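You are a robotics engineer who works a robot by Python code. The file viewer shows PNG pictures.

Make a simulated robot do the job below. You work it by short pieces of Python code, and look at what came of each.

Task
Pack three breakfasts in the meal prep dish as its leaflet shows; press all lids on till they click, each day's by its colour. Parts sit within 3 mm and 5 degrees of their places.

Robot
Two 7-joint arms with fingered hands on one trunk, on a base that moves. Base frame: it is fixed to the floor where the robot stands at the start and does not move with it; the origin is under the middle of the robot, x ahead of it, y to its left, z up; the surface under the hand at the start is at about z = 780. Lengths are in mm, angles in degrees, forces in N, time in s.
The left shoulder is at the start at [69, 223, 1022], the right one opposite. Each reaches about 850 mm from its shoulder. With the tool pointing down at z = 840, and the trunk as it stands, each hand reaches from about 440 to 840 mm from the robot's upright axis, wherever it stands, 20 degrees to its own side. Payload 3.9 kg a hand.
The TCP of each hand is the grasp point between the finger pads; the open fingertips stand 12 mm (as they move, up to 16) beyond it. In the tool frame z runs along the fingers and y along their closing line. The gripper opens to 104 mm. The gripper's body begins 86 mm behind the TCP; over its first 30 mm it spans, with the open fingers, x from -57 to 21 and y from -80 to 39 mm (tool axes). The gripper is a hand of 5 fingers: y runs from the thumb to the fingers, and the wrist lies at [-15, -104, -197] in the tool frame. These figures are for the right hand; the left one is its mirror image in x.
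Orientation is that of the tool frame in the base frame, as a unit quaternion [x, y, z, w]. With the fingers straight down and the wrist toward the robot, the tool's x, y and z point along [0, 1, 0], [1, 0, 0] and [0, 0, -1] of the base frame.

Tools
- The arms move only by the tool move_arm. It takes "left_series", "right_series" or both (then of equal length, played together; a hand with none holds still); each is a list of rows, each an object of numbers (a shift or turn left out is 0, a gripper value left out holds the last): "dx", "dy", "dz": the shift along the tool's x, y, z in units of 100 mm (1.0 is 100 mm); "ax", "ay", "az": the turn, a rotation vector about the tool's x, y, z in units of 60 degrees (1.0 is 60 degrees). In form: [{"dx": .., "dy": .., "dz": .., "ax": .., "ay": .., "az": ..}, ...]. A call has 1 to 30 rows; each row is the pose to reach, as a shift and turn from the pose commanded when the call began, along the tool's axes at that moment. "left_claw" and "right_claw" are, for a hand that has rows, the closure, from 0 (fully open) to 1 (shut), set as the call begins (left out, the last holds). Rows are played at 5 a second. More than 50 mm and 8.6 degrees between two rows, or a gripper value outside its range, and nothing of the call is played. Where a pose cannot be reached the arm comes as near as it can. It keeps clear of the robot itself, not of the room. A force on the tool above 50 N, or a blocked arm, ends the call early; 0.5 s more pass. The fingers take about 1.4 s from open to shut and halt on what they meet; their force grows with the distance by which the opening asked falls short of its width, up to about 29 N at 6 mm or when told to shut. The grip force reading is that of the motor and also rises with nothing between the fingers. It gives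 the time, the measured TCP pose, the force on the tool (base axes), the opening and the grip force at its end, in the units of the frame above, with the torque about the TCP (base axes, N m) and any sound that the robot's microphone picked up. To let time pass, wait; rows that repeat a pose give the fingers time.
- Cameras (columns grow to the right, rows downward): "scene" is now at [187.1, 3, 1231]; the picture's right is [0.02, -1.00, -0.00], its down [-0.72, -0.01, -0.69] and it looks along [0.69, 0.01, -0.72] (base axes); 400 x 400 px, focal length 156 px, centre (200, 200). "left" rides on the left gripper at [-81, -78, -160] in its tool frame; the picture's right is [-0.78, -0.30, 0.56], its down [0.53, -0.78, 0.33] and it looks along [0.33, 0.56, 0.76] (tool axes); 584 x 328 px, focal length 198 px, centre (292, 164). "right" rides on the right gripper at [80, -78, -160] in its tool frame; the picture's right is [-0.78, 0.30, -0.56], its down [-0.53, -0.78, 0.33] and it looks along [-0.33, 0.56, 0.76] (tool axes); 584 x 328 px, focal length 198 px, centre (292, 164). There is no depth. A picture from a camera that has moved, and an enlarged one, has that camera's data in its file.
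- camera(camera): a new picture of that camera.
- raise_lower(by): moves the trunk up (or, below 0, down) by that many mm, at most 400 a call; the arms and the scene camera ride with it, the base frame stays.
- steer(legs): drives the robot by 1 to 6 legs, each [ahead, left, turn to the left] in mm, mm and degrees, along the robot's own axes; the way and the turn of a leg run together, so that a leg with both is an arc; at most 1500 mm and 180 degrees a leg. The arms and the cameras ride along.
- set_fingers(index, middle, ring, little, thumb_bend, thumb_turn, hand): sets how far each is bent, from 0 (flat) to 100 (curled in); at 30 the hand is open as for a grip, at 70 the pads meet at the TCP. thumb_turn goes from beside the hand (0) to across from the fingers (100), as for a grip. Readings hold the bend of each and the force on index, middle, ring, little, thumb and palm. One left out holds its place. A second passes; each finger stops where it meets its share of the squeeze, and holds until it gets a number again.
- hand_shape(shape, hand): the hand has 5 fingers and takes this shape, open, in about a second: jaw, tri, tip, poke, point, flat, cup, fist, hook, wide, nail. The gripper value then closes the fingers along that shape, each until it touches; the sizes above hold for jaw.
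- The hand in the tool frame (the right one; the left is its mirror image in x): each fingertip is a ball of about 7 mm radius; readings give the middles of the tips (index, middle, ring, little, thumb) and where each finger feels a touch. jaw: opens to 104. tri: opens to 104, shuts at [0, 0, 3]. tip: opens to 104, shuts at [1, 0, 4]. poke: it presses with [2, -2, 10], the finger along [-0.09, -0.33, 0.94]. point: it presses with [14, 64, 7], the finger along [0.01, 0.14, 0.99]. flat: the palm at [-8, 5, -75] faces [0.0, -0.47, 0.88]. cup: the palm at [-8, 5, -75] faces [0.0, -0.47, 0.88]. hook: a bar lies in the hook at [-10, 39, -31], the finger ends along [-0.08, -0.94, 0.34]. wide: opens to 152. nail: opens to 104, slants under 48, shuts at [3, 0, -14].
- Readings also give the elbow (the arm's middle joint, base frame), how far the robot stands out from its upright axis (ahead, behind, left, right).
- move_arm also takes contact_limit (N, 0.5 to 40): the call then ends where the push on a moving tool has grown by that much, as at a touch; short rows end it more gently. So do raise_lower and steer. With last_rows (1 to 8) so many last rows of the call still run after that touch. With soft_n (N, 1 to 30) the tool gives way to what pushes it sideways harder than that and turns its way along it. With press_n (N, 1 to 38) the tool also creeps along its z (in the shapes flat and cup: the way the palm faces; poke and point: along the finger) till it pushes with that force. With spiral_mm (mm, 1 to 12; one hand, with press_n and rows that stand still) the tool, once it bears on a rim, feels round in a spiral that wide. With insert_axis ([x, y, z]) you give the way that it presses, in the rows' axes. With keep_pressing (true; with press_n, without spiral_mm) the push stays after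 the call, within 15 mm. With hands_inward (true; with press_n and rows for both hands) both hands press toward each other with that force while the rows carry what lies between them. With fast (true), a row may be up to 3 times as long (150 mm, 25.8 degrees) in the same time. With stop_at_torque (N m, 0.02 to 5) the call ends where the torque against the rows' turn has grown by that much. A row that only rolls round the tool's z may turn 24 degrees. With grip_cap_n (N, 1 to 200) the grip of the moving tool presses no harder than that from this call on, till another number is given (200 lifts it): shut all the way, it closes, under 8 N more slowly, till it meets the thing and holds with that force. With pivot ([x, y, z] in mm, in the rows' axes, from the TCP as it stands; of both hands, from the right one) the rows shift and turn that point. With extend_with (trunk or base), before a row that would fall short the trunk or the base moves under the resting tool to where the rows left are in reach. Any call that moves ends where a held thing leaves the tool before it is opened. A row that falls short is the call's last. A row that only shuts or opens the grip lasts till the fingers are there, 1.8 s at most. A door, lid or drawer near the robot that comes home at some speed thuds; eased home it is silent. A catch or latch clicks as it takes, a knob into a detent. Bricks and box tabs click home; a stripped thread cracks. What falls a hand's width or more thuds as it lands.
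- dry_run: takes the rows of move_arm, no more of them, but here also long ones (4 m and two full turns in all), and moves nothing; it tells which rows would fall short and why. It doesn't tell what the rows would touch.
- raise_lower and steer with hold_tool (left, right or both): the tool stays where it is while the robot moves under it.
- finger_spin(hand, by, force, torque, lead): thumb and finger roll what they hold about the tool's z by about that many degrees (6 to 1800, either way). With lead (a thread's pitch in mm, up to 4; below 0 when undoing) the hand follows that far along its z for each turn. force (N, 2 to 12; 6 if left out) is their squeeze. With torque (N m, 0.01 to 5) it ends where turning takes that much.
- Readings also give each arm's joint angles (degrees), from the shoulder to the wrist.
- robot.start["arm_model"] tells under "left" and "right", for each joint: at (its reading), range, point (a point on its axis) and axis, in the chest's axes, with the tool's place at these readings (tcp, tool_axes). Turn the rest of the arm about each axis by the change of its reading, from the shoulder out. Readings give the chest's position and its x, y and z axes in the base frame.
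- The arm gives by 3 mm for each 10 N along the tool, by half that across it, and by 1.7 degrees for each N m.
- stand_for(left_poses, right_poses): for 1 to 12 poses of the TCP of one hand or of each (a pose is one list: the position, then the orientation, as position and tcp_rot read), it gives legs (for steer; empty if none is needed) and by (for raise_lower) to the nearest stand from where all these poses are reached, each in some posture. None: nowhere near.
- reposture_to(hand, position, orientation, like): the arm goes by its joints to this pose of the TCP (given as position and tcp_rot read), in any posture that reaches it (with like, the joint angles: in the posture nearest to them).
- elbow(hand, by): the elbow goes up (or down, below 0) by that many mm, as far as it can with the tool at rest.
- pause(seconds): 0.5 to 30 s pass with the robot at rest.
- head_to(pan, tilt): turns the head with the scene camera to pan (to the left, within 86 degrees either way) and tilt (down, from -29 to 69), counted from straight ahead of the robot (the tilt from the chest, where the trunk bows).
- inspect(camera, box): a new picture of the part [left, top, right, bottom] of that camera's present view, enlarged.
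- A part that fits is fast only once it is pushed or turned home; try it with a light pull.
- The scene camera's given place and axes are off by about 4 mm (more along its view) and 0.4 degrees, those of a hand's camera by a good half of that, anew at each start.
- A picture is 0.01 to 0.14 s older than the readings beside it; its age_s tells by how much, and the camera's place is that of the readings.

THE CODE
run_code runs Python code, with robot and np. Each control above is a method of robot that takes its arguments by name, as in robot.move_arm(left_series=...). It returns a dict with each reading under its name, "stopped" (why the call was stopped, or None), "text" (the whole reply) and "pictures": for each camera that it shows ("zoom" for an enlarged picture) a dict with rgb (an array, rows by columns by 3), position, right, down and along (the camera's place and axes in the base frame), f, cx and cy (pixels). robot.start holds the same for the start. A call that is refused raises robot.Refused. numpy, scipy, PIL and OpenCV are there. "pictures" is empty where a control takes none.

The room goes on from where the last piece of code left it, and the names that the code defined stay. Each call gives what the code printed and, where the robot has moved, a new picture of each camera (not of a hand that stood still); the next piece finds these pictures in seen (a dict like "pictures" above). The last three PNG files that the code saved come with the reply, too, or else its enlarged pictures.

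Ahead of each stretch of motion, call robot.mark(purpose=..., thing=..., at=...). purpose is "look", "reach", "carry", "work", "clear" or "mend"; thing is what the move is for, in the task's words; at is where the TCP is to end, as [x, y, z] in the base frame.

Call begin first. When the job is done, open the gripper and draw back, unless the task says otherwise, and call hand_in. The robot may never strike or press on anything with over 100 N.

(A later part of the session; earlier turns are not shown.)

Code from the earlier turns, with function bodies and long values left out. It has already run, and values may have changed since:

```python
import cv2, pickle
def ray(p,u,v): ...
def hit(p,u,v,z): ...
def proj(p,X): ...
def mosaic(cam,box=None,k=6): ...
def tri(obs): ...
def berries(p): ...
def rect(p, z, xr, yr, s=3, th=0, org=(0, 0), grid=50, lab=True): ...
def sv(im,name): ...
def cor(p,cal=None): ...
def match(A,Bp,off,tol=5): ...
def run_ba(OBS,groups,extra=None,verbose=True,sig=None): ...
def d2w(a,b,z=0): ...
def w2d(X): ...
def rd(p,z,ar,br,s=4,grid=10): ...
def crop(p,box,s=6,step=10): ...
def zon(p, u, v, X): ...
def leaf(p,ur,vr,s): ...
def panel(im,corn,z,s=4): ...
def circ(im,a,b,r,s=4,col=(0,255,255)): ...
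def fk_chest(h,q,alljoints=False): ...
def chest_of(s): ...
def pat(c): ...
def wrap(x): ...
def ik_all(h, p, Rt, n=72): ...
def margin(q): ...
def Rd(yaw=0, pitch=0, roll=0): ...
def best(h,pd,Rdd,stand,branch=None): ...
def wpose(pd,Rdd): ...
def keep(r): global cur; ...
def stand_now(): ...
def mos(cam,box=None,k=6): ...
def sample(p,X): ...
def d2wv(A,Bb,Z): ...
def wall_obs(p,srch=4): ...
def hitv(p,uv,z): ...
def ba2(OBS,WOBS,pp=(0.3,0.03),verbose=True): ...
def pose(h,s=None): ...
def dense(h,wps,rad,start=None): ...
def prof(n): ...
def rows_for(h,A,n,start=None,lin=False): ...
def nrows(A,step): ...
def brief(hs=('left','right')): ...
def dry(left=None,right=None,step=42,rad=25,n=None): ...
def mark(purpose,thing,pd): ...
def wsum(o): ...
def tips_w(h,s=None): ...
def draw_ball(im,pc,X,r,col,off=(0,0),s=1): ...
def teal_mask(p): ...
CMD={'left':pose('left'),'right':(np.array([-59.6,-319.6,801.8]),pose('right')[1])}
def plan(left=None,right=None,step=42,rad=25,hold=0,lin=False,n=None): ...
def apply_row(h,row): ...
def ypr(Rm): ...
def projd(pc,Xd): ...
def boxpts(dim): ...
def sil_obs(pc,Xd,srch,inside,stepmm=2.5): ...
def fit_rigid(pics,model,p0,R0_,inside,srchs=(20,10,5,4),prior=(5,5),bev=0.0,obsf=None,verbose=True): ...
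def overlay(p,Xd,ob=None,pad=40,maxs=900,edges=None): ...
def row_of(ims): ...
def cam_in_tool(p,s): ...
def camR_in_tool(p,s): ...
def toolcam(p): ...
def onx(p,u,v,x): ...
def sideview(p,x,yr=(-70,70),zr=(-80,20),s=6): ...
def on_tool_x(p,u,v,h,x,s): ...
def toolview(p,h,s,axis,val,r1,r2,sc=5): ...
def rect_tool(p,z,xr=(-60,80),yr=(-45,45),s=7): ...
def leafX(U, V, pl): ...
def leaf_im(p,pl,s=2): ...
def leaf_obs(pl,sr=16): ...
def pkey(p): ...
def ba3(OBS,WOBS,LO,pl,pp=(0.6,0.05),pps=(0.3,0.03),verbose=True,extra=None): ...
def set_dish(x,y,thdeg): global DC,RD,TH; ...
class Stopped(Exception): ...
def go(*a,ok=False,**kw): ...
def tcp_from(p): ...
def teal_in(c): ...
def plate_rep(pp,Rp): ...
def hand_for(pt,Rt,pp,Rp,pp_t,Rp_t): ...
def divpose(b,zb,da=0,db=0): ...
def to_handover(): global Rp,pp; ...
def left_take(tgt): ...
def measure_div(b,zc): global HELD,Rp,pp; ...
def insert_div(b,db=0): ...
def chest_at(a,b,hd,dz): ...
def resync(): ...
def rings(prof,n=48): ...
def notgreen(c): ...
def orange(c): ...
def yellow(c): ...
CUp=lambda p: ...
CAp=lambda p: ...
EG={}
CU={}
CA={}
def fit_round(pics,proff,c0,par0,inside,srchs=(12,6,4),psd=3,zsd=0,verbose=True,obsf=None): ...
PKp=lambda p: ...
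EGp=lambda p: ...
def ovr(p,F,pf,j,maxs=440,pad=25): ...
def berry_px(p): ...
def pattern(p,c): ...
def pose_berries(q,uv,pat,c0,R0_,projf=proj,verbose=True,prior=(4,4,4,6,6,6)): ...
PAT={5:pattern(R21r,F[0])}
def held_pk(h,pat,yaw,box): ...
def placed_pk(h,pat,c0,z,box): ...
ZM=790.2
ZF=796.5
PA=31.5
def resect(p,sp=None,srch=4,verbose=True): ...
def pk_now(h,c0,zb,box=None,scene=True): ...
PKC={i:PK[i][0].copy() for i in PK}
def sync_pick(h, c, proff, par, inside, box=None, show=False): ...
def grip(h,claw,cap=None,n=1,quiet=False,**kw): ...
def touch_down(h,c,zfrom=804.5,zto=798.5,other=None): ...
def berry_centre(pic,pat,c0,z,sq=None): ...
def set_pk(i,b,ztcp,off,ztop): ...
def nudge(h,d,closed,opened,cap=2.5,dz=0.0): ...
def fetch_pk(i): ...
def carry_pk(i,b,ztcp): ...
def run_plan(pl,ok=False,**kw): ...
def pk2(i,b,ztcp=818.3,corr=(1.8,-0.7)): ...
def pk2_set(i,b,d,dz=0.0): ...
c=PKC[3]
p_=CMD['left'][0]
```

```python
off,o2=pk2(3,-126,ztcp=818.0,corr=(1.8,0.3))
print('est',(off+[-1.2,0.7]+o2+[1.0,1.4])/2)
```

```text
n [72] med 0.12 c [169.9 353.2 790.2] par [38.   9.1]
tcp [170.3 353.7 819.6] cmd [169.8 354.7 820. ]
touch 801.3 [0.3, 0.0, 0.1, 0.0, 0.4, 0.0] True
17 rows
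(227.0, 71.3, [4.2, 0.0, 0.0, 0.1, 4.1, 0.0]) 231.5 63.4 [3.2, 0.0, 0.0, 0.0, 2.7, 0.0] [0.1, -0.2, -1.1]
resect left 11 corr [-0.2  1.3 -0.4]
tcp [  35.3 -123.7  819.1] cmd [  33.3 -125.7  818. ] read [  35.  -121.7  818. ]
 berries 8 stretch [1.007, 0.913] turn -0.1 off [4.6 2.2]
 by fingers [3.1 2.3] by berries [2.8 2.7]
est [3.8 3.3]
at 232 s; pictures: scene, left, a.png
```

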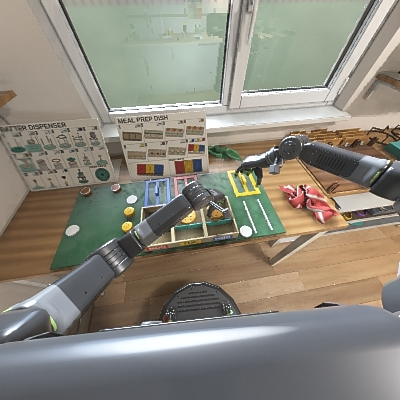

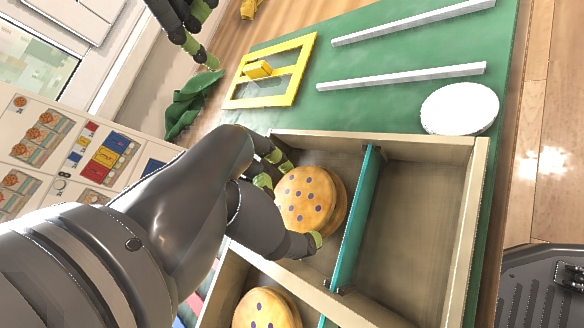

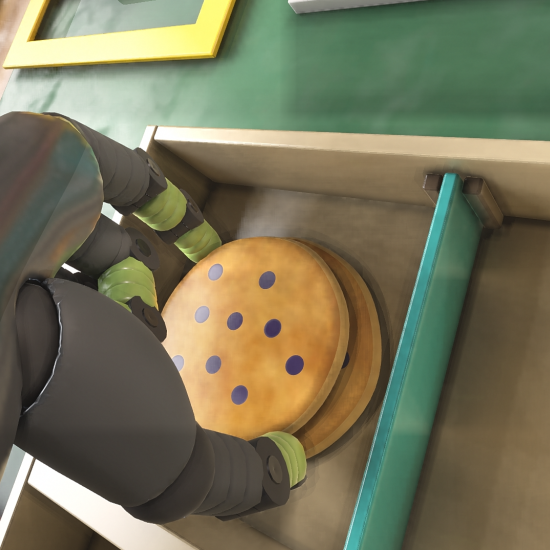

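```python
o,pr=pk2_set(3,-126,(-4.0,-3.2),-1.6)
```

```text
F [0.2, -0.9, 0.4] [3.2, 0.1, 0.0, 0.0, 2.8, 0.0] [  30.5 -126.1  818.4]
resect left 15 corr [ 0.7  0.8 -0.1]
 berries 8 stretch [1.004, 0.996] turn -1.5 off [-1.1 -0.7]
[  30.4 -126.7  818.2]
at 234 s; pictures: scene, left, a.png
```

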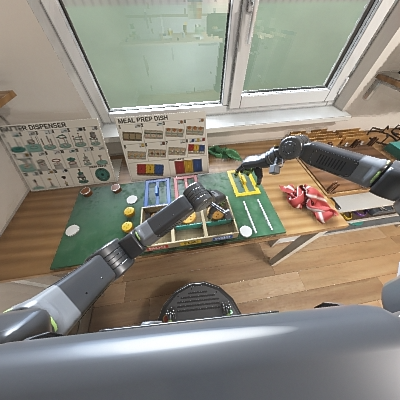

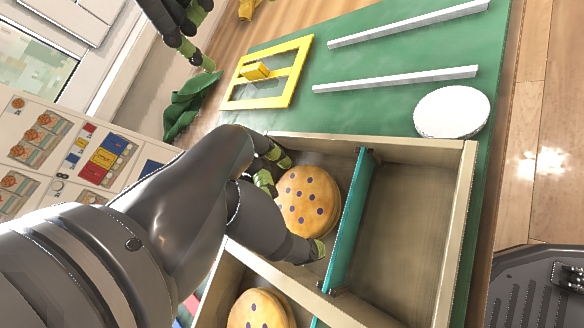

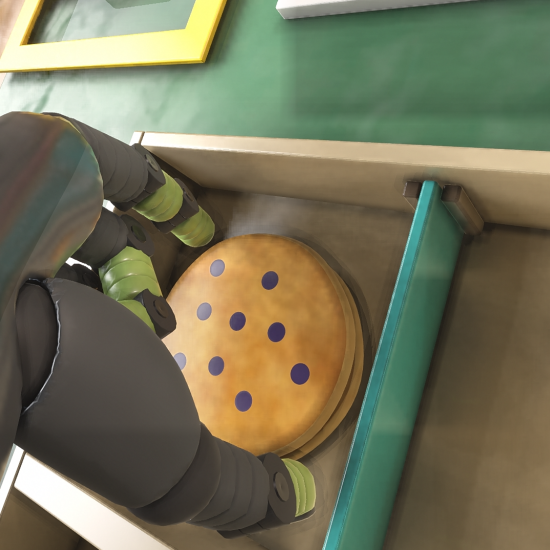

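```python
print(EG,CU,CA) if False else None
for X in (EG,CU,CA):
    for k in (X if isinstance(X,dict) else range(len(X))): print(k,X[k][0].round(1),X[k][1].round(1))
pl_=mos('scene',[112,108,212,182]); sv(cv2.resize(pl_['rgb'],None,fx=2,fy=2,interpolation=cv2.INTER_CUBIC),'a.png')
ph=mos('left',[200,110,340,290]); sv(ph['rgb'],'b.png')
pz=mos('scene',[235,130,310,190]); sv(cv2.resize(pz['rgb'],None,fx=2,fy=2,interpolation=cv2.INTER_CUBIC),'c.png')
```

```text
0 [-55.2 250.1 789.7] [18.7 22.5 20.  25.3  5. ]
1 [ 19.8 250.  789.7] [18.7 22.5 19.9 25.4  4.9]
2 [ 94.8 249.9 789.7] [18.7 22.5 20.3 25.   4.5]
0 [245.7 470.4 789.7] [20.7 21.2 24.8]
1 [244.9 330.  789.7] [20.  21.2 26.4]
2 [ 128.6 -133.9  789.7] [20.3 21.2 26.4]
0 [ 47.  480.8 789.7] [23.8 24.1  9.1]
1 [169.9 249.9 789.7] [23.9 24.1  9.1]
2 [ -72.  -230.5  789.7] [24.1 24.3  8.7]
at 234 s; pictures: a.png, b.png, c.png
```

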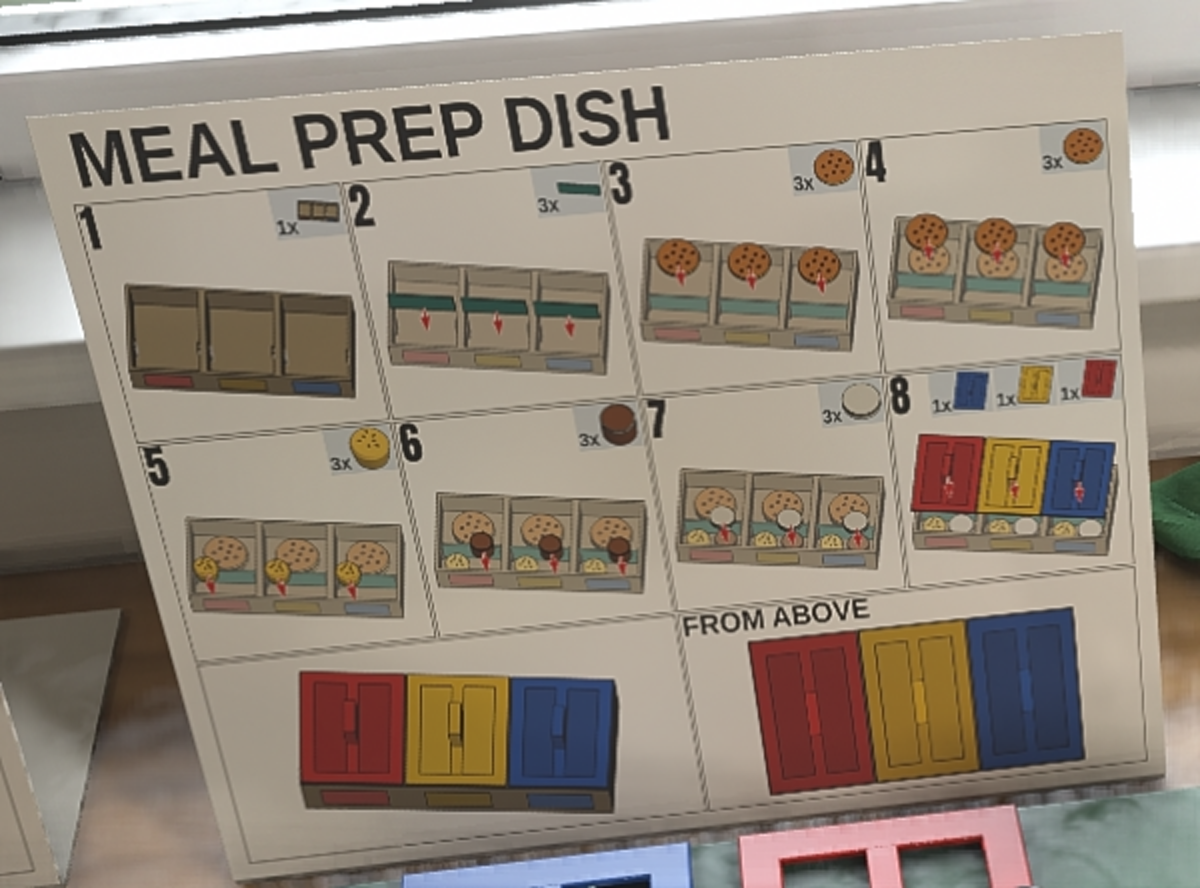

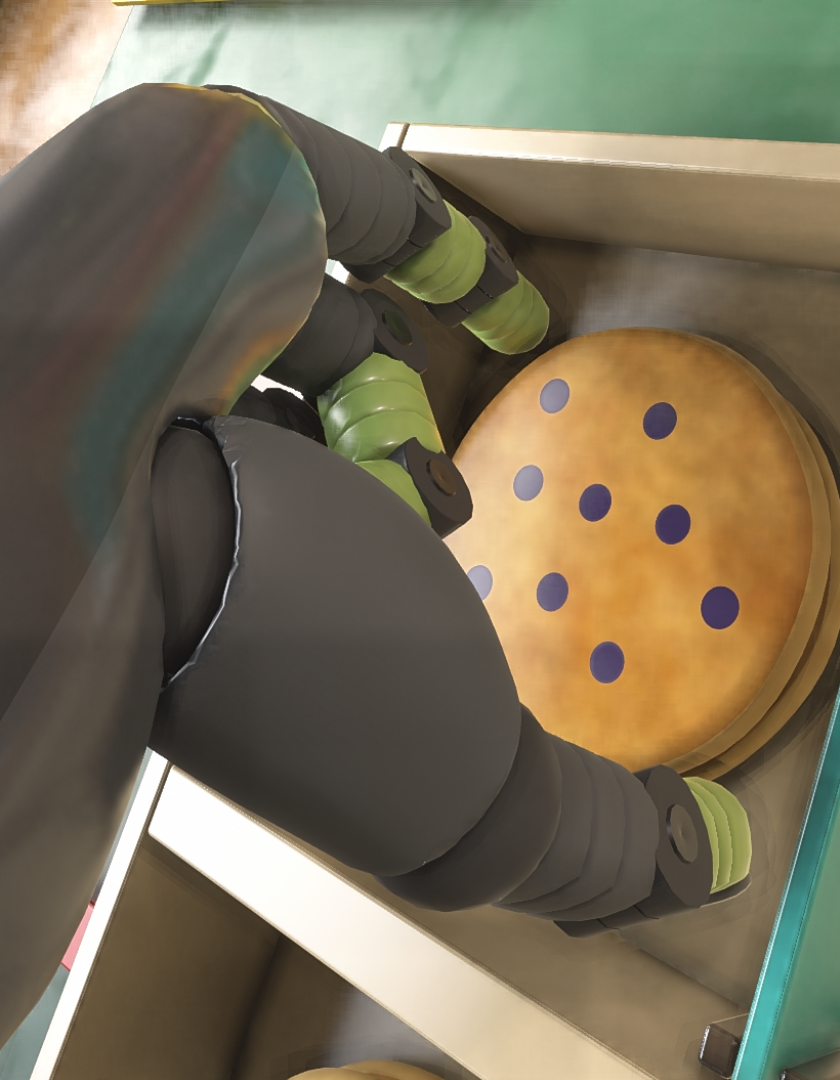

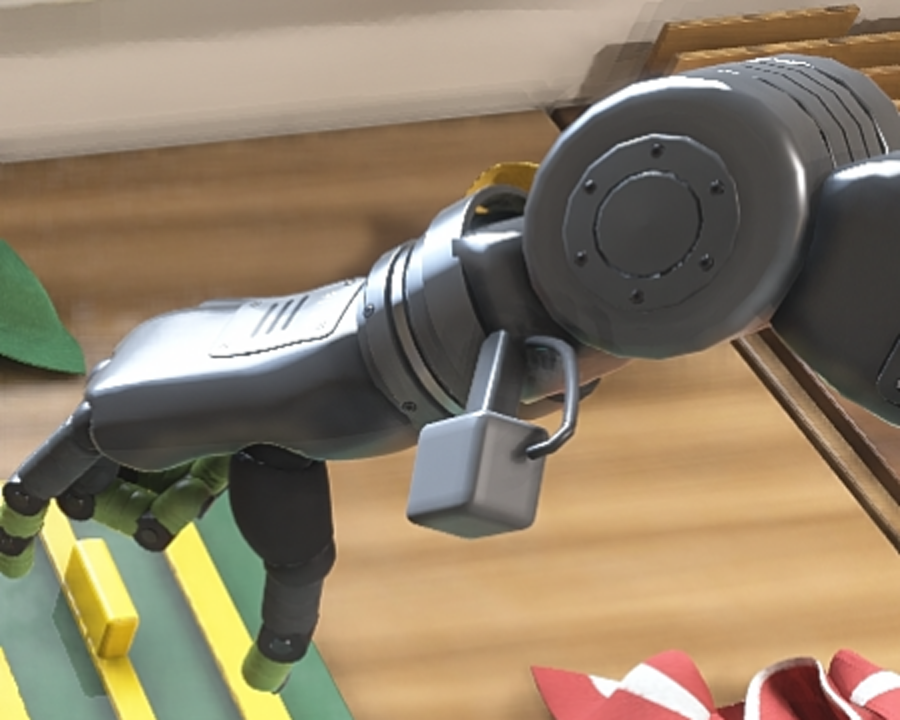

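```python
def ray_tool(p,uv):
    q=toolcam(p); d=q['along']+(uv[0]-q['cx'])/q['f']*q['right']+(uv[1]-q['cy'])/q['f']*q['down']; return q['position'],d
def on_x(p,uv,x):
    o,d=ray_tool(p,uv); return o+d*(x-o[0])/d[0]
print(cur['left_fingertips'],cur['left_finger_gap'],cur['left_bend'])
for nm,uv,x in [('PIP',(422,180),-7),('DIP',(495,258),-7.5),('tipI',(513,318),0),('IP',(680,832),-10),('tipT',(712,838),0),('mDIP',(443,475),5),('mPIP',(397,322),5)]:
    print(nm,on_x(ph,uv,x).round(1))
st=stand_now()+(0,)
for nm,pd,Rr in [('pick',(a,250,z),Rd(-90)) for a in(-55,20,95) for z in(813,868)]+[('set',(-55,b+8,z),Rd(-90)) for b in(126,0,-126) for z in(820,868)]+[('tilt%d'%t,(-55,b+22,832),Rd(-90,-t)) for b in(126,0,-126) for t in(30,)]:
    m,s=best('left',pd,Rr,st,-1); print(nm,pd,round(m,1),None if s is None else s[:7].round(0))
print(Rd(-90,-30).round(2))
```

```text
[[0.2, 46.6, 4.0], [9.0, -3.8, -48.2], [25.0, -7.7, -57.3], [36.8, -7.9, -63.5], [0.0, -47.9, 3.1]] 78.5 [39.0, 93.0, 96.0, 97.0, 40.0, 99.0]
PIP [ -7.   58.4 -26.8]
DIP [ -7.5  48.2 -11.3]
tipI [ 0.  46.   2.9]
IP [-10.  -51.1 -21.7]
tipT [  0.  -48.    7.3]
mDIP [  5.    6.6 -27. ]
mPIP [  5.   35.5 -27.6]
pick (-55, 250, 813) 33.2 [  5.  49. -11. 111.  82. -81. -63.]
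pick (-55, 250, 868) 28.1 [  8.  51.  -7. 116.  86. -86. -56.]
pick (20, 250, 813) 49.1 [ 42.  61. -57.  95. 101. -63. -68.]
pick (20, 250, 868) 44.2 [ 41.  62. -46. 100. 100. -71. -62.]
pick (95, 250, 813) 52.0 [ 61.  53. -75.  75. 111. -63. -77.]
pick (95, 250, 868) 48.4 [ 66.  56. -75.  81. 112. -67. -71.]
set (-55, 134, 820) 28.4 [ 14.  35. -23. 116.  67. -85. -47.]
set (-55, 134, 868) 23.9 [ 19.  36. -21. 120.  71. -90. -41.]
set (-55, 8, 820) 33.1 [ 25.  22. -41. 111.  56. -82. -34.]
set (-55, 8, 868) 28.8 [ 33.  25. -44. 115.  61. -83. -25.]
set (-55, -118, 820) 39.2 [ 65.  16. -90.  97.  66. -49.  -5.]
set (-55, -118, 868) 39.8 [ 70.  17. -89. 101.  70. -52.  -1.]
tilt30 (-55, 148, 832) 27.7 [ 56.  42. -75. 116.  65. -86. -16.]
tilt30 (-55, 22, 832) 39.8 [ 78.  21. -99. 104.  74. -73.   1.]
tilt30 (-55, -104, 832) 22.5 [ 69.  -1. -89.  83.  68. -82.  -2.]
[[ 1.   0.  -0. ]
 [ 0.  -0.9  0.5]
 [ 0.  -0.5 -0.9]]
at 234 s; pictures: none, as the robot has not moved
```

```python
def side_view(p,h,yr=(-75,85),zr=(-100,20),s=5,x=0,P=None):
    pt,Rt=P or pose(h); ys=np.arange(yr[0],yr[1],1/s); zs=np.arange(zr[0],zr[1],1/s)
    Y,Z=np.meshgrid(ys,zs); X=pt+np.stack([np.full(Y.size,x),Y.ravel(),Z.ravel()],1)@Rt.T
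    uv=projd(cor(p),X).astype(np.float32)-0.5
    im=cv2.remap(p['rgb'],uv[:,0].reshape(Y.shape),uv[:,1].reshape(Y.shape),cv2.INTER_CUBIC)
    for y in range(int(np.ceil(yr[0]/10))*10,yr[1],10):
        cv2.putText(im,str(y),(int((y-yr[0])*s)-8,12),0,0.35,(255,0,255),1,cv2.LINE_AA)
        for z in range(int(np.ceil(zr[0]/10))*10,zr[1],10): cv2.circle(im,(int((y-yr[0])*s),int((z-zr[0])*s)),1,(255,0,255),-1)
    for z in range(int(np.ceil(zr[0]/10))*10,zr[1],10): cv2.putText(im,str(z),(2,int((z-zr[0])*s)+4),0,0.35,(255,0,255),1,cv2.LINE_AA)
    ft=np.array(cur[h+'_fingertips'])
    for i in (0,4): cv2.circle(im,(int((ft[i,1]-yr[0])*s),int((ft[i,2]-zr[0])*s)),7*s,(0,255,255),1,cv2.LINE_AA)
    return im
pa=mos('left',[120,0,330,100]); sv(side_view(pa,'right'),'a.png')
pz=mos('scene',[225,135,300,195]); sv(side_view(pz,'right'),'b.png')
prh=mos('right',[240,100,400,290]); sv(prh['rgb'],'c.png')
print(cur['right_fingertips'],cur['right_finger_gap'])
```

```text
[[0.3, 48.1, 4.1], [-9.4, -3.1, -46.4], [-24.5, -7.1, -55.8], [-36.2, -8.1, -62.6], [0.3, -48.0, 2.6]] 78.9
at 234 s; pictures: a.png, b.png, c.png
```

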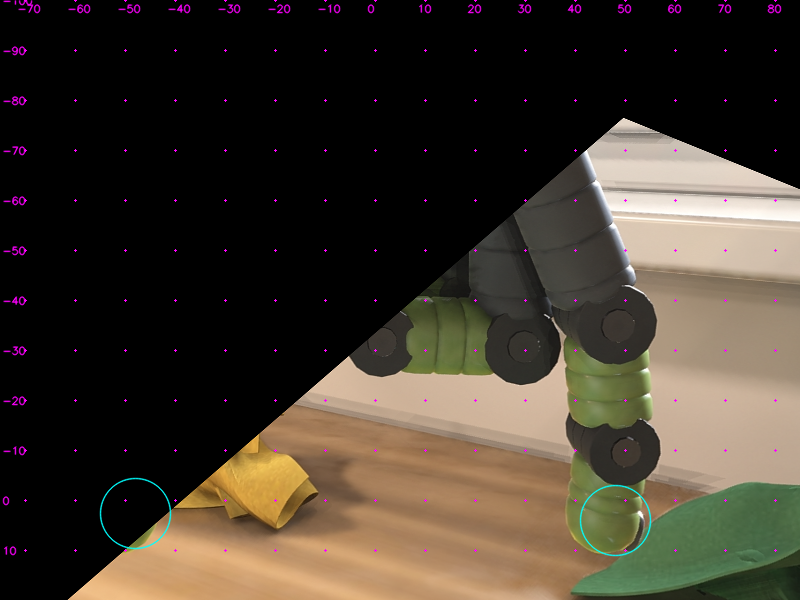

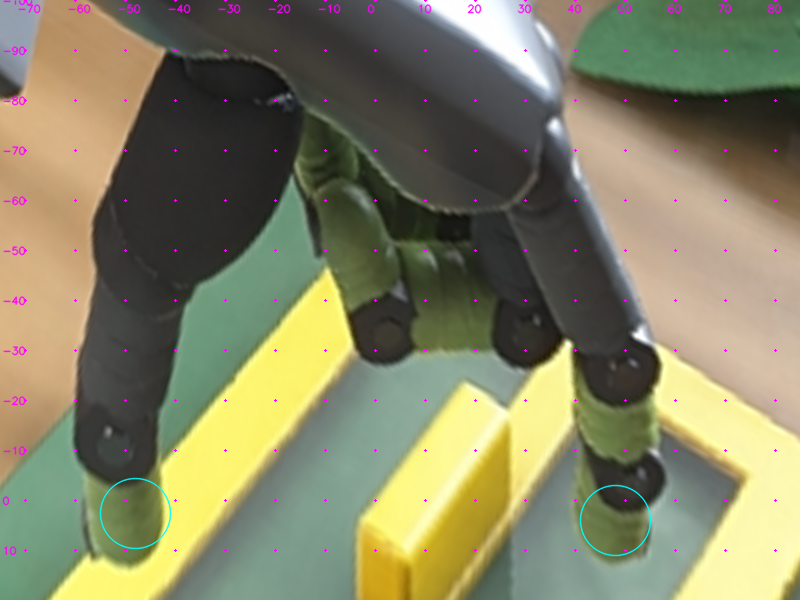

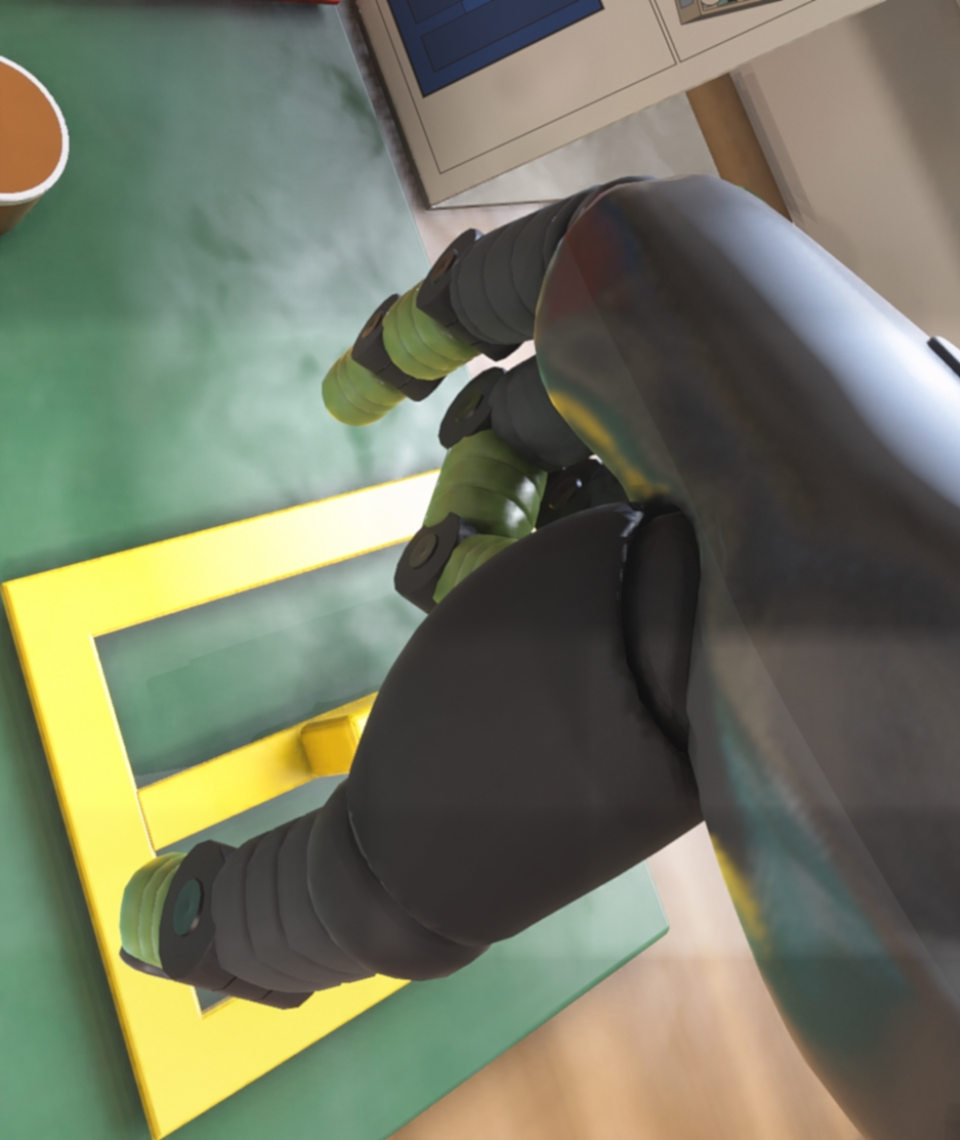

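```python
CMD['left']=(np.array([30.5,-126.5,818.1]),CMD['left'][1])
p_=CMD['left'][0]; c=EG[0][0]
W=[((p_[0],p_[1],872),None),((c[0],c[1],872),Rd(-90)),((c[0],c[1],850),None)]
dry(left=W,rad=20)
mark('reach','egg bite',(c[0],c[1],811))
go(left=W,rad=20,hold=1)
c=sync_pick('left',c,EGp,EG[0][1],yellow,box=[220,100,440,300],show=True)
```

```text
14 rows: every row is in reach
left fingertips at the last pose, as now bent (base frame): [[492.0, 234.0, 843.0], [518.0, 279.0, 895.0], [534.0, 278.0, 904.0], [545.0, 274.0, 910.0], [524.0, 324.0, 844.0]]
t 237.5 stopped: None []
  left [-55.6 249.2 847.5] [-89.9   0.6   0.1] F [ 0.4 -0.5  0.8] M [0.0, 0.0, 0.0] gap 78.5 ff [0.0, 0.1, 0.0, 0.1, 0.0, 0.0] 
     q [19.2, 68.0, -33.6, 114.1, 96.7, -64.1, -59.7] elbow [-288.6  528.5 1076. ] 
     tips [[0.2, 46.6, 4.0], [9.1, -3.7, -46.5], [25.3, -6.9, -55.1], [36.1, -8.4, -62.2], [0.0, -47.9, 3.1]]
  | left joints allow a turn about the tool's z of: [160.0, -130.0]
n [54] med 0.05 c [-55.8 249.2 790.2] par [18.8 22.5 20.  25.3  5. ]
tcp [-56.2 248.7 848.2] cmd [-55.2 250.1 850. ]
at 238 s; pictures: scene, left, b.png
```

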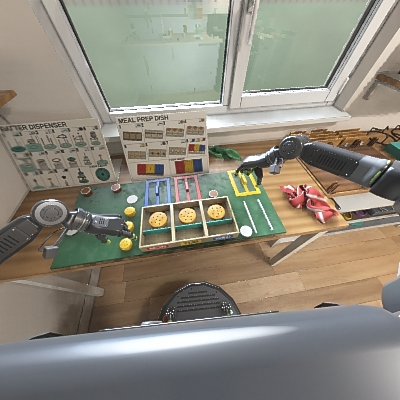

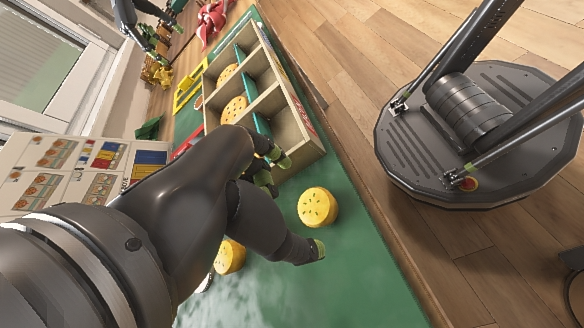

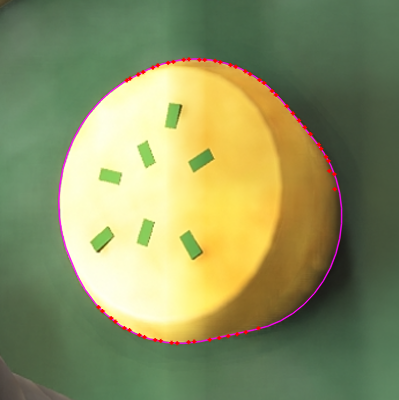

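```python
from scipy import ndimage as ndi
def chive_xy(pic,c0,z,rad=21,s=8):
    # chive centres on the plane z, from a rectified patch
    g=np.arange(-rad,rad,1/s); A,B=np.meshgrid(g,g,indexing='ij'); X=np.c_[A.ravel()+c0[0],B.ravel()+c0[1],np.full(A.size,z)]
    uv=projd(cor(pic),X).astype(np.float32)-0.5
    im=cv2.remap(pic['rgb'],uv[:,0].reshape(A.shape),uv[:,1].reshape(A.shape),cv2.INTER_LINEAR).astype(float)
    m=(im[...,1]-im[...,0]>8)&(im[...,1]-im[...,2]>30); lab,n=ndi.label(m); out=[]
    ye=(im[...,0]-im[...,2]>35)&(im[...,0]>im[...,1]-6)&(im[...,0]>120)
    for k in range(1,n+1):
        mk=lab==k; ar=mk.sum()/s/s
        if 2<ar<16:
            ring=ndi.binary_dilation(mk,iterations=s)&~ndi.binary_dilation(mk,iterations=s//2)
            if ye[ring].mean()>0.75: out.append([A[mk].mean()+c0[0],B[mk].mean()+c0[1]])
    return np.array(out),im.astype(np.uint8)[::-1,::-1]
def chive_fit(pic,pat,c0,z,verbose=True):
    X,im=chive_xy(pic,c0,z,rad=26); X=X-np.array(c0[:2]); bestk=None
    for x in X:
        for y in pat:
            sh=x-y
            if np.linalg.norm(sh)>12: continue
            D=np.linalg.norm(X[:,None]-(pat+sh)[None],axis=2).min(1); sc=np.sum(np.maximum(0,1-(D/3.5)**2))
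            if bestk is None or sc>bestk[0]: bestk=(sc,sh)
    sh=bestk[1]; D=np.linalg.norm(X[:,None]-(pat+sh)[None],axis=2); k_=D.min(1)<3.5; j=D.argmin(1)
    P_,Q=pat[j[k_]],X[k_]; A=np.linalg.lstsq(np.c_[P_,np.ones(len(P_))],Q,rcond=None)[0]
    H=(P_-P_.mean(0)).T@(Q-Q.mean(0)); th=np.arctan2(H[0,1]-H[1,0],H[0,0]+H[1,1]); Rm=np.array([[np.cos(th),-np.sin(th)],[np.sin(th),np.cos(th)]]); t=Q.mean(0)-Rm@P_.mean(0)
    if verbose: print(' chives',k_.sum(),'stretch',np.linalg.svd(A[:2])[1].round(3).tolist(),'turn',round(np.degrees(th),1),'off',t.round(2).tolist())
    return t,np.degrees(th)
p=mos('left',[220,100,440,300]); F=fit_round([p],EGp,(c[0],c[1],ZM),EG[0][1],yellow,psd=0.2)
X,im=chive_xy(p,F[0],ZM+25.6); CH={0:X-F[0][:2]}; print(CH[0].round(1)); sv(im,'a.png')
ps=mos('scene',[125,160,255,255]); psr=resect(ps); sv(ps['rgb'],'b.png')
for b,i in ((126,1),(0,4),(-126,3)):
    try: berry_centre(psr,PAT[i],(PA,b),814.6)
    except Exception as e: print(e)
ZE=ZM+18+3.5
go(left=[((c[0],c[1],ZE),Rd(-90))],step=14,left_claw=0.46,hold=0)
grip('left',0.64,3.0,n=2)
```

```text
n [51] med 0.06 c [-56.2 249.6 790.2] par [18.7 22.4 20.  25.3  5. ]
[[ -7.4  -1.3]
 [ -5.9 -10.2]
 [ -0.7   9.6]
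 [  0.7  -6.7]
 [  5.6   4.5]
 [  7.9  -6.6]
 [ 13.1   1.9]]
resect scene 58 corr [ 0.1 -0.   0.2]
 berries 9 stretch [1.003, 1.001] turn 1.1 off [0.4 0.3]
 berries 9 stretch [1.003, 0.996] turn -0.6 off [0.3 1.1]
 berries 9 stretch [1.004, 0.997] turn -1.5 off [-1.3 -0.6]
t 238.8 stopped: None []
  left [-53.3 249.1 809. ] [-89.9   0.4   0.2] F [ 0.   0.2 -1.1] M [0.02, 0.05, 0.0] gap 56.5 ff [0.0, 0.1, 0.0, 0.0, 0.1, 0.0] 
     q [16.9, 65.1, -35.6, 110.3, 94.0, -61.7, -63.3] elbow [-288.9  521.2 1059. ] 
     tips [[0.1, 35.1, 3.7], [9.1, -3.7, -46.5], [25.3, -6.9, -55.1], [36.9, -9.0, -61.7], [-0.1, -36.7, 3.5]]
  | left joints allow a turn about the tool's z of: [160.0, -170.0]
grip left [-53.4 249.  809.1] gap 39.2 ff [2.2, 0.1, 0.1, 0.1, 2.1, 0.0] F [-0.3  0.3  0.5] tips [[-0.3, 25.5, 4.1], [-0.1, -28.2, 2.6]]
at 240 s; pictures: scene, left, a.png, b.png
```

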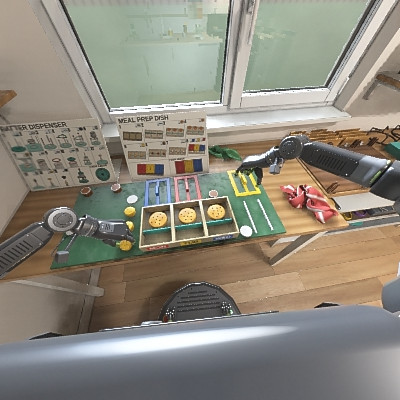

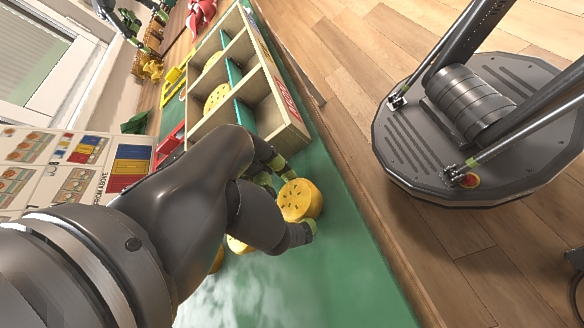

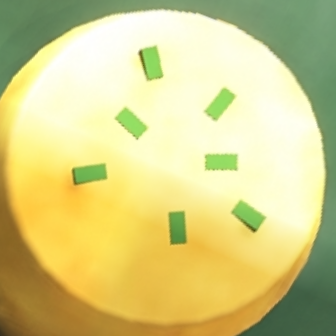

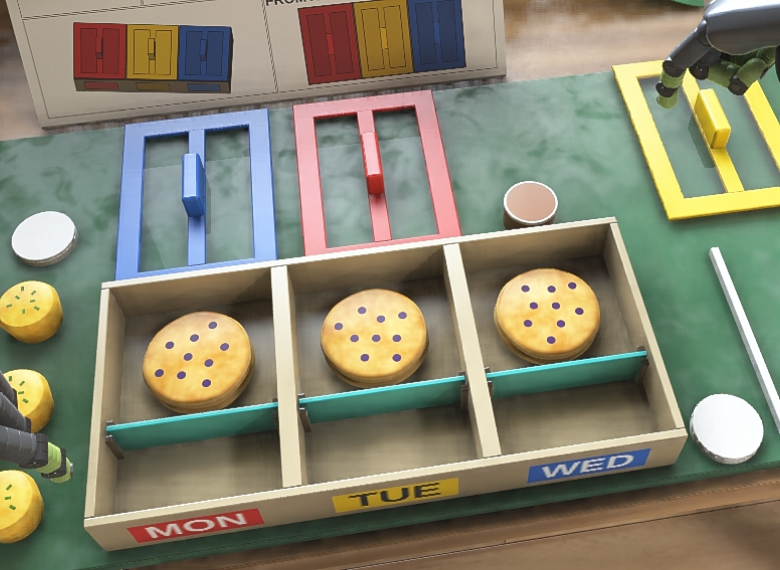

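```python
def egg_carry(i,bc):
    p_=CMD['left'][0]; t_=(-55,bc+6.5); mark('carry','egg bite',(*t_,817))
    go(left=[((p_[0],p_[1],874),None),((*t_,874),None),((*t_,840),None)],rad=18,step=36,hold=1,quiet=True)
    print('gap',cur['left_finger_gap'],cur['left_finger forces'],cur['left_ft_force'],cur['left_fingertips'][0],cur['left_fingertips'][4])
    return egg_look(i,bc,held=True)
def egg_look(i,bc,held=False,zt=None,box=[220,20,560,328],bg=None):
    p=mos('left',box); pr=resect(p); pt,Rt=tcp_from(pr); print('tcp',pt,ypr(Rt),'cmd',CMD['left'][0],'read',pose('left')[0])
    z=(pt[2]+(ZM+25.6-ZPICK)) if held else ZF+25.6
    c0=pt[:2] if bg is None else np.array([-55,bg])
    t,th=chive_fit(pr,CH[i],c0,z); print(' egg at',(c0+t-[0,bc]).round(2).tolist())
    uv=projd(cor(pr),np.array([[*(c0+t),z]]))[0].astype(int); sv(cv2.resize(p['rgb'][max(0,uv[1]-500):uv[1]+500,max(0,uv[0]-500):uv[0]+600],None,fx=.6,fy=.6,interpolation=cv2.INTER_AREA),'a.png')
    return c0+t,pt,pr
p=mos('left',[220,100,440,300]); pt,Rt=tcp_from(p); print(pt); t,th=chive_fit(p,CH[0],pt[:2],ZM+25.6); ZPICK=(pt[2]+pose('left')[0][2])/2
e,pt,pr=egg_carry(0,126)
```

```text
[-55.2 249.  809.4]
 chives 7 stretch [1.011, 0.954] turn -1.0 off [0.48, 0.71]
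gap 36.5 [1.2, 0.1, 0.0, 0.0, 1.2, 0.0] [0.4, 0.0, -0.2] [0.0, 25.2, 3.5] [-0.1, -28.2, 2.6]
resect left 25 corr [-0.   0.7  0.9]
tcp [-55.2 133.4 839.7] [-90.    0.2   0. ] cmd [-55.  132.5 840. ] read [-55.1 133.1 838.5]
 chives 7 stretch [1.002, 0.913] turn -0.9 off [0.04, 0.98]
 egg at [-55.12, 8.34]
at 243 s; pictures: scene, left, a.png
```

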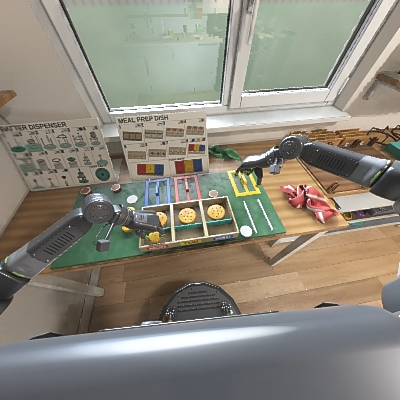

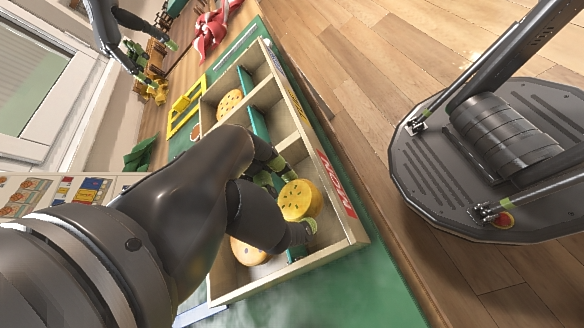

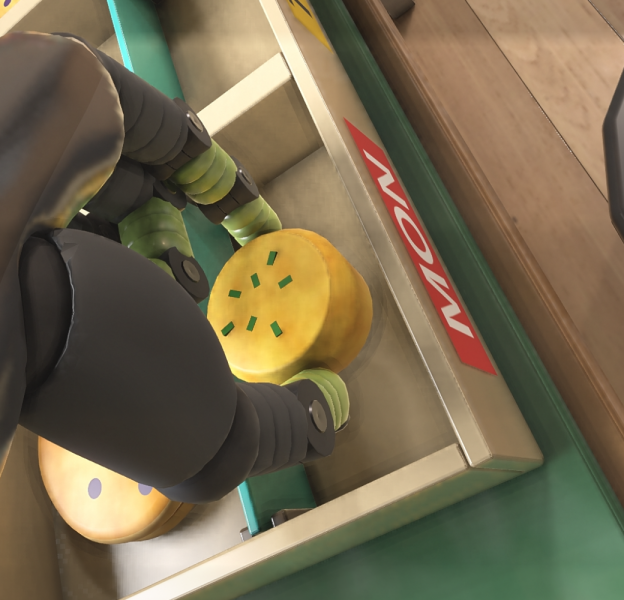

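```python
EA,EB=-55.0,25.5
def tilt_pose(P,th,yi,zi):
    Rr=Rd(-90,-th); return np.array(P)-Rr@[0,yi,zi],Rr
def egg_set(i,bc,e,pt):
    CMD['left']=(pt,CMD['left'][1])
    go(left=[((pt[0]+EA-e[0],bc+6.0,ZPICK+6.3+0.2),Rd(-90))],step=9,quiet=True); print('F',cur['left_ft_force'],cur['left_finger forces'],pose('left')[0])
    grip('left',0.54,quiet=True); print(cur['left_finger_gap'],cur['left_finger forces'],cur['left_fingertips'][0],cur['left_fingertips'][4])
    return egg_look(i,bc)
def egg_push(i,bc,e,pt,short=3.0,TH_=34):
    CMD['left']=(pt,CMD['left'][1]); _,yi,zi=cur['left_fingertips'][0]
    P0=pt+CMD['left'][1]@[0,yi,zi]; P1=np.array([e[0],bc+EB-21.2-7-short,P0[2]-2.5]); mark('work','egg bite',tilt_pose(P1,TH_,yi,zi)[0])
    W=[tilt_pose((P0[0]+(P1[0]-P0[0])*min(1,4*s),P0[1]+(P1[1]-P0[1])*s**1.25,P0[2]+(P1[2]-P0[2])*s),TH_*s,yi,zi) for s in np.linspace(0.125,1,8)]
    go(left=W,rad=0,step=32,hold=1,quiet=True,contact_limit=6); print('F',cur['left_ft_force'],cur['left_finger forces'])
    return egg_look(i,bc,bg=bc+EB)
e,pt,pr=egg_set(0,126,e,pt)
_,yi,zi=cur['left_fingertips'][0]; P0=pt+CMD['left'][1]@[0,yi,zi]; print(P0)
dry(left=[tilt_pose((-55,126-3,P0[2]-2.5),34,yi,zi)])
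```

```text
F [0.1, -0.1, 0.2] [0.8, 0.0, 0.0, 0.0, 1.2, 0.1] [-55.2 132.  815.4]
46.7 [0.0, 0.0, 0.0, 0.0, 0.0, 0.0] [0.0, 31.0, 5.4] [-0.5, -32.2, 1.9]
resect left 23 corr [-0.6  1.1  1.6]
tcp [-54.8 132.4 815.3] [-90.    0.2  -0.1] cmd [-55.  132.  815.7] read [-55.4 132.  815.2]
 chives 7 stretch [1.012, 1.007] turn -0.4 off [0.75, 0.68]
 egg at [-54.05, 7.03]
[-54.8 101.4 809.9]
7 rows: every row is in reach
left fingertips at the last pose, as now bent (base frame): [[467.0, 158.0, 807.0], [476.0, 155.0, 869.0], [490.0, 148.0, 879.0], [499.0, 142.0, 884.0], [484.0, 206.0, 844.0]]
at 245 s; pictures: scene, left, a.png
```

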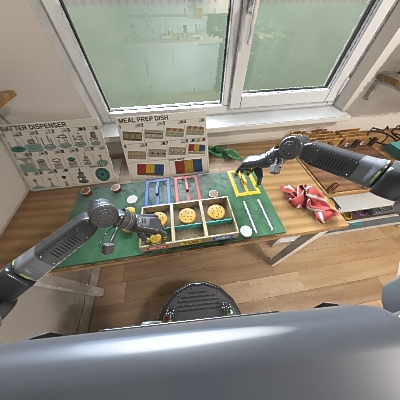

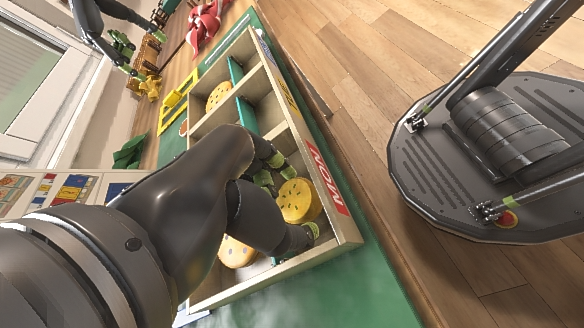

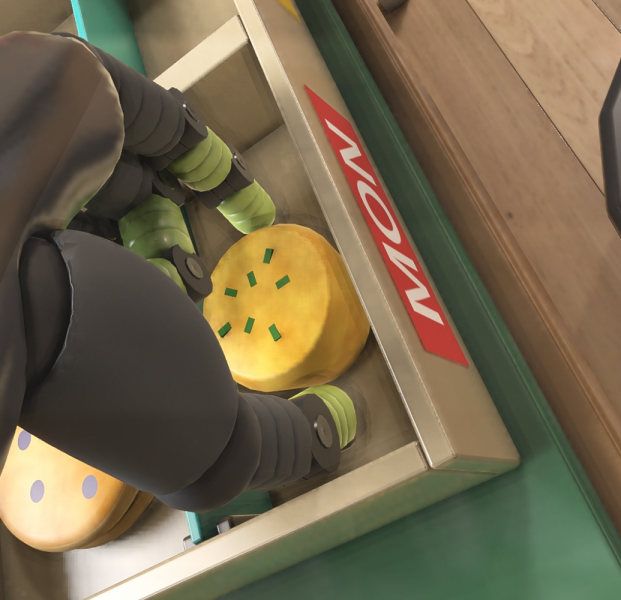

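```python
YI,ZI=30.7,3.8
def egg_push(i,bc,e,pt,short=3.0,TH_=34):
    CMD['left']=(pt,CMD['left'][1]); yi,zi=YI,ZI
    P0=pt+CMD['left'][1]@[0,yi,zi]; P1=np.array([e[0],bc+EB-21.2-7-short,P0[2]-2.5]); mark('work','egg bite',tilt_pose(P1,TH_,yi,zi)[0])
    W=[tilt_pose((P0[0]+(P1[0]-P0[0])*min(1,4*s),P0[1]+(P1[1]-P0[1])*s**1.25,P0[2]+(P1[2]-P0[2])*s),TH_*s,yi,zi) for s in np.linspace(0.125,1,8)]
    go(left=W,rad=0,step=32,hold=1,quiet=True,contact_limit=6); print('F',cur['left_ft_force'],cur['left_finger forces'])
    r_=egg_look(i,bc,bg=bc+EB,box=[200,20,584,328]); print(' index at',r_[1]+tcp_from(r_[2])[1]@[0,yi,zi]-[0,bc,0]); return r_
e,pt,pr=egg_push(0,126,(-54.6,133.4),pt)
```

```text
F [-0.2, -0.3, -1.0] [0.2, 0.1, 0.0, 0.0, 0.0, 0.1]
resect left 16 corr [0.4 0.2 0.1]
tcp [-55.1 142.8 829.1] [-90.2 -33.7  -0. ] cmd [-54.6 143.6 829.3] read [-54.6 143.  829.2]
 chives 5 stretch [1.008, 1.002] turn 1.7 off [0.89, -3.96]
 egg at [-54.11, 21.54]
 index at [-55.1  -6.6 808.9]
at 248 s; pictures: scene, left, a.png
```

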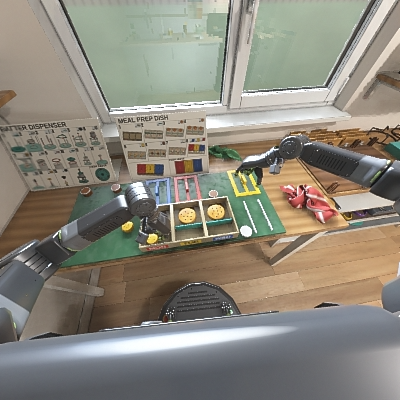

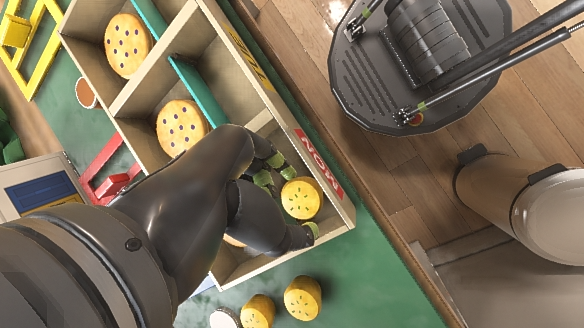

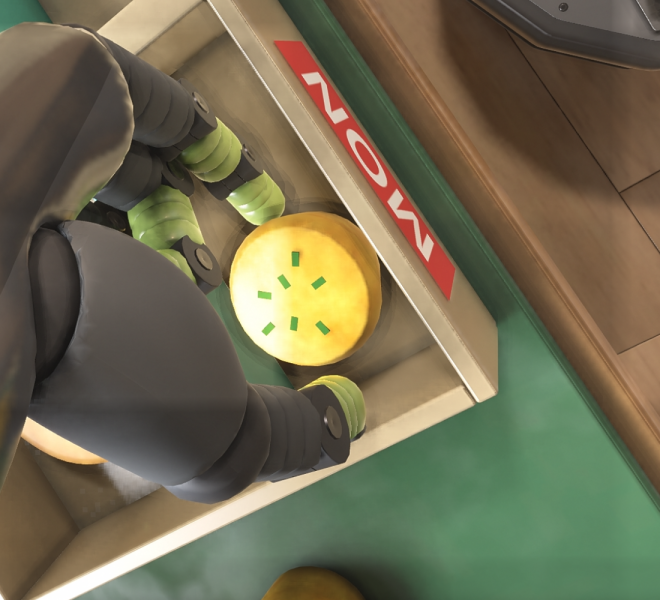

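```python
def egg_trim(i,bc,d):
    go(left=[(CMD['left'][0]+[d[0],d[1],0],None)],n=2,hold=1,quiet=True); print('F',cur['left_ft_force'],cur['left_finger forces'])
    return egg_look(i,bc,bg=bc+EB,box=[200,20,584,328])
e,pt,pr=egg_trim(0,126,(0,3.9))
F=fit_round([pr],EGp,(e[0],e[1],ZF),EG[0][1],yellow,psd=0.1,srchs=(6,4)); sv(ovr(pr,F,EGp,0,400,50),'b.png')
```

```text
F [-0.5, 0.4, 0.6] [0.2, 0.0, 0.1, 0.1, 0.1, 0.1]
resect left 11 corr [1.2 1.5 1.3]
tcp [-55.3 147.8 828.2] [-90.1 -33.8  -0.1] cmd [-54.6 147.5 829.3] read [-54.8 147.8 828.5]
 chives 5 stretch [1.008, 1.003] turn 2.0 off [0.74, 0.94]
 egg at [-54.26, 26.44]
n [89] med 0.05 c [-54.3 151.5 796.5] par [18.7 22.4 20.  25.3  5. ]
at 249 s; pictures: scene, left, a.png, b.png
```

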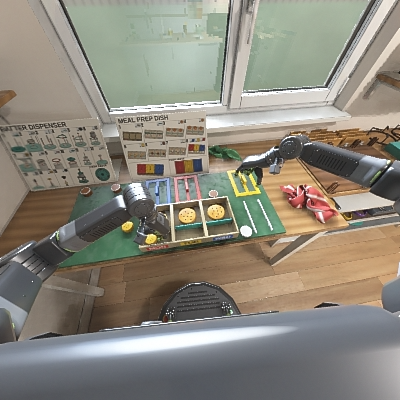

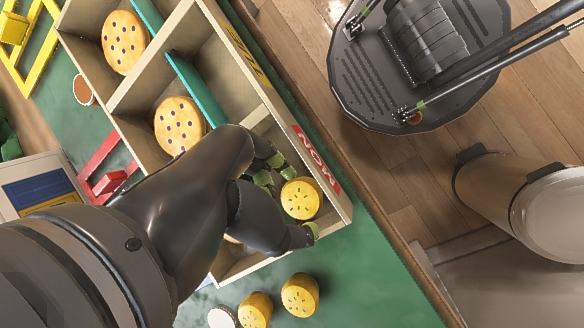

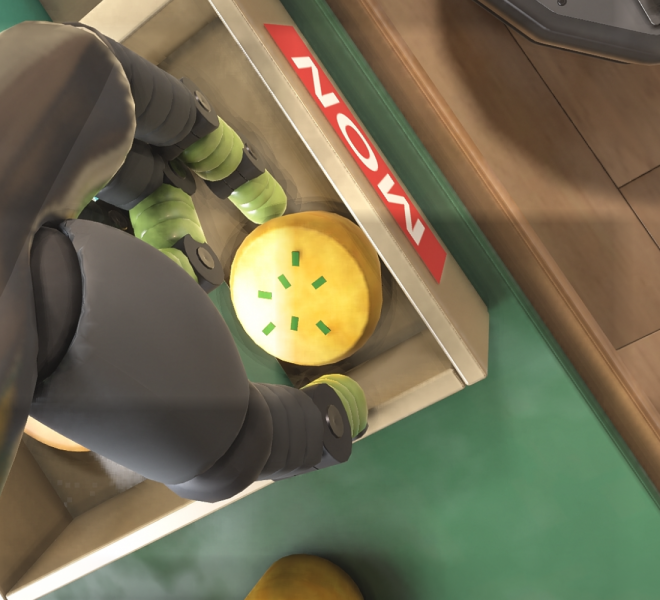

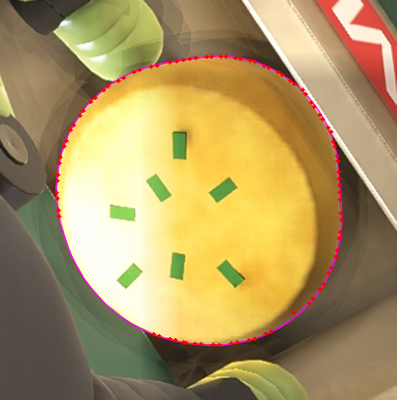

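```python
def egg_fetch(i):
    global ZPICK
    p_=CMD['left'][0]; c=EG[i][0]; mark('reach','egg bite',(c[0],c[1],811))
    go(left=[((p_[0],p_[1]-4,880),None),((c[0],c[1],876),Rd(-90)),((c[0],c[1],838),None)],rad=20,hold=1,left_claw=0.46,quiet=True)
    p=mos('left',[220,100,440,300]); pt,Rt=tcp_from(p); z=np.mean([pt[2],pose('left')[0][2],CMD['left'][0][2]]); q=dict(p); q['position']=p['position']+[0,0,z-pt[2]]; pt[2]=z
    F=fit_round([q],EGp,(c[0],c[1],ZM),EG[i][1],yellow,psd=0.2,zsd=1.0); print('tcp',pt,'cmd',CMD['left'][0]); c=F[0]; pt[2]-=0.7*(c[2]-ZM)
    X,im=chive_xy(q,c,c[2]+25.6); CH[i]=X-c[:2]; print(CH[i].round(1).tolist()); sv(np.hstack([im,cv2.resize(ovr(q,F,EGp,0,400,50),(336,336))]),'b.png')
    CMD['left']=(pt,CMD['left'][1])
    go(left=[((c[0],c[1],ZM+20.8),Rd(-90))],step=12,quiet=True)
    grip('left',0.65,3.0,n=2); ZPICK=(pose('left')[0][2]+CMD['left'][0][2])/2
egg_fetch(1)
e,pt,pr=egg_carry(1,0)
```

```text
n [77] med 0.05 c [ 18.6 250.8 790.4] par [18.7 22.5 19.9 25.4  4.9]
tcp [ 18.9 250.8 837.7] cmd [ 19.8 250.  838. ]
[[-7.3, -1.5], [-5.8, -10.5], [-0.6, 9.6], [0.9, -7.0], [5.8, 4.3], [8.2, -6.9], [13.4, 1.8]]
grip left [ 21.  249.4 810.8] gap 38.3 ff [2.5, 0.1, 0.0, 0.0, 2.5, 0.0] F [ 0.1  0.  -1.1] tips [[-0.3, 23.8, 4.3], [0.5, -29.0, 2.2]] 
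gap 35.0 [0.9, 0.1, 0.1, 0.0, 0.7, 0.1] [0.3, 0.1, -0.4] [0.8, 23.0, 3.9] [0.1, -29.4, 2.4]
resect left 20 corr [0.5 0.4 0.4]
tcp [-53.8   7.7 841.1] [-90.4   0.    0. ] cmd [-55.    6.5 840. ] read [-53.7   8.5 840.5]
 chives 7 stretch [1.006, 0.941] turn -1.2 off [-0.24, 2.72]
 egg at [-54.01, 10.43]
at 258 s; pictures: scene, left, b.png, a.png
```

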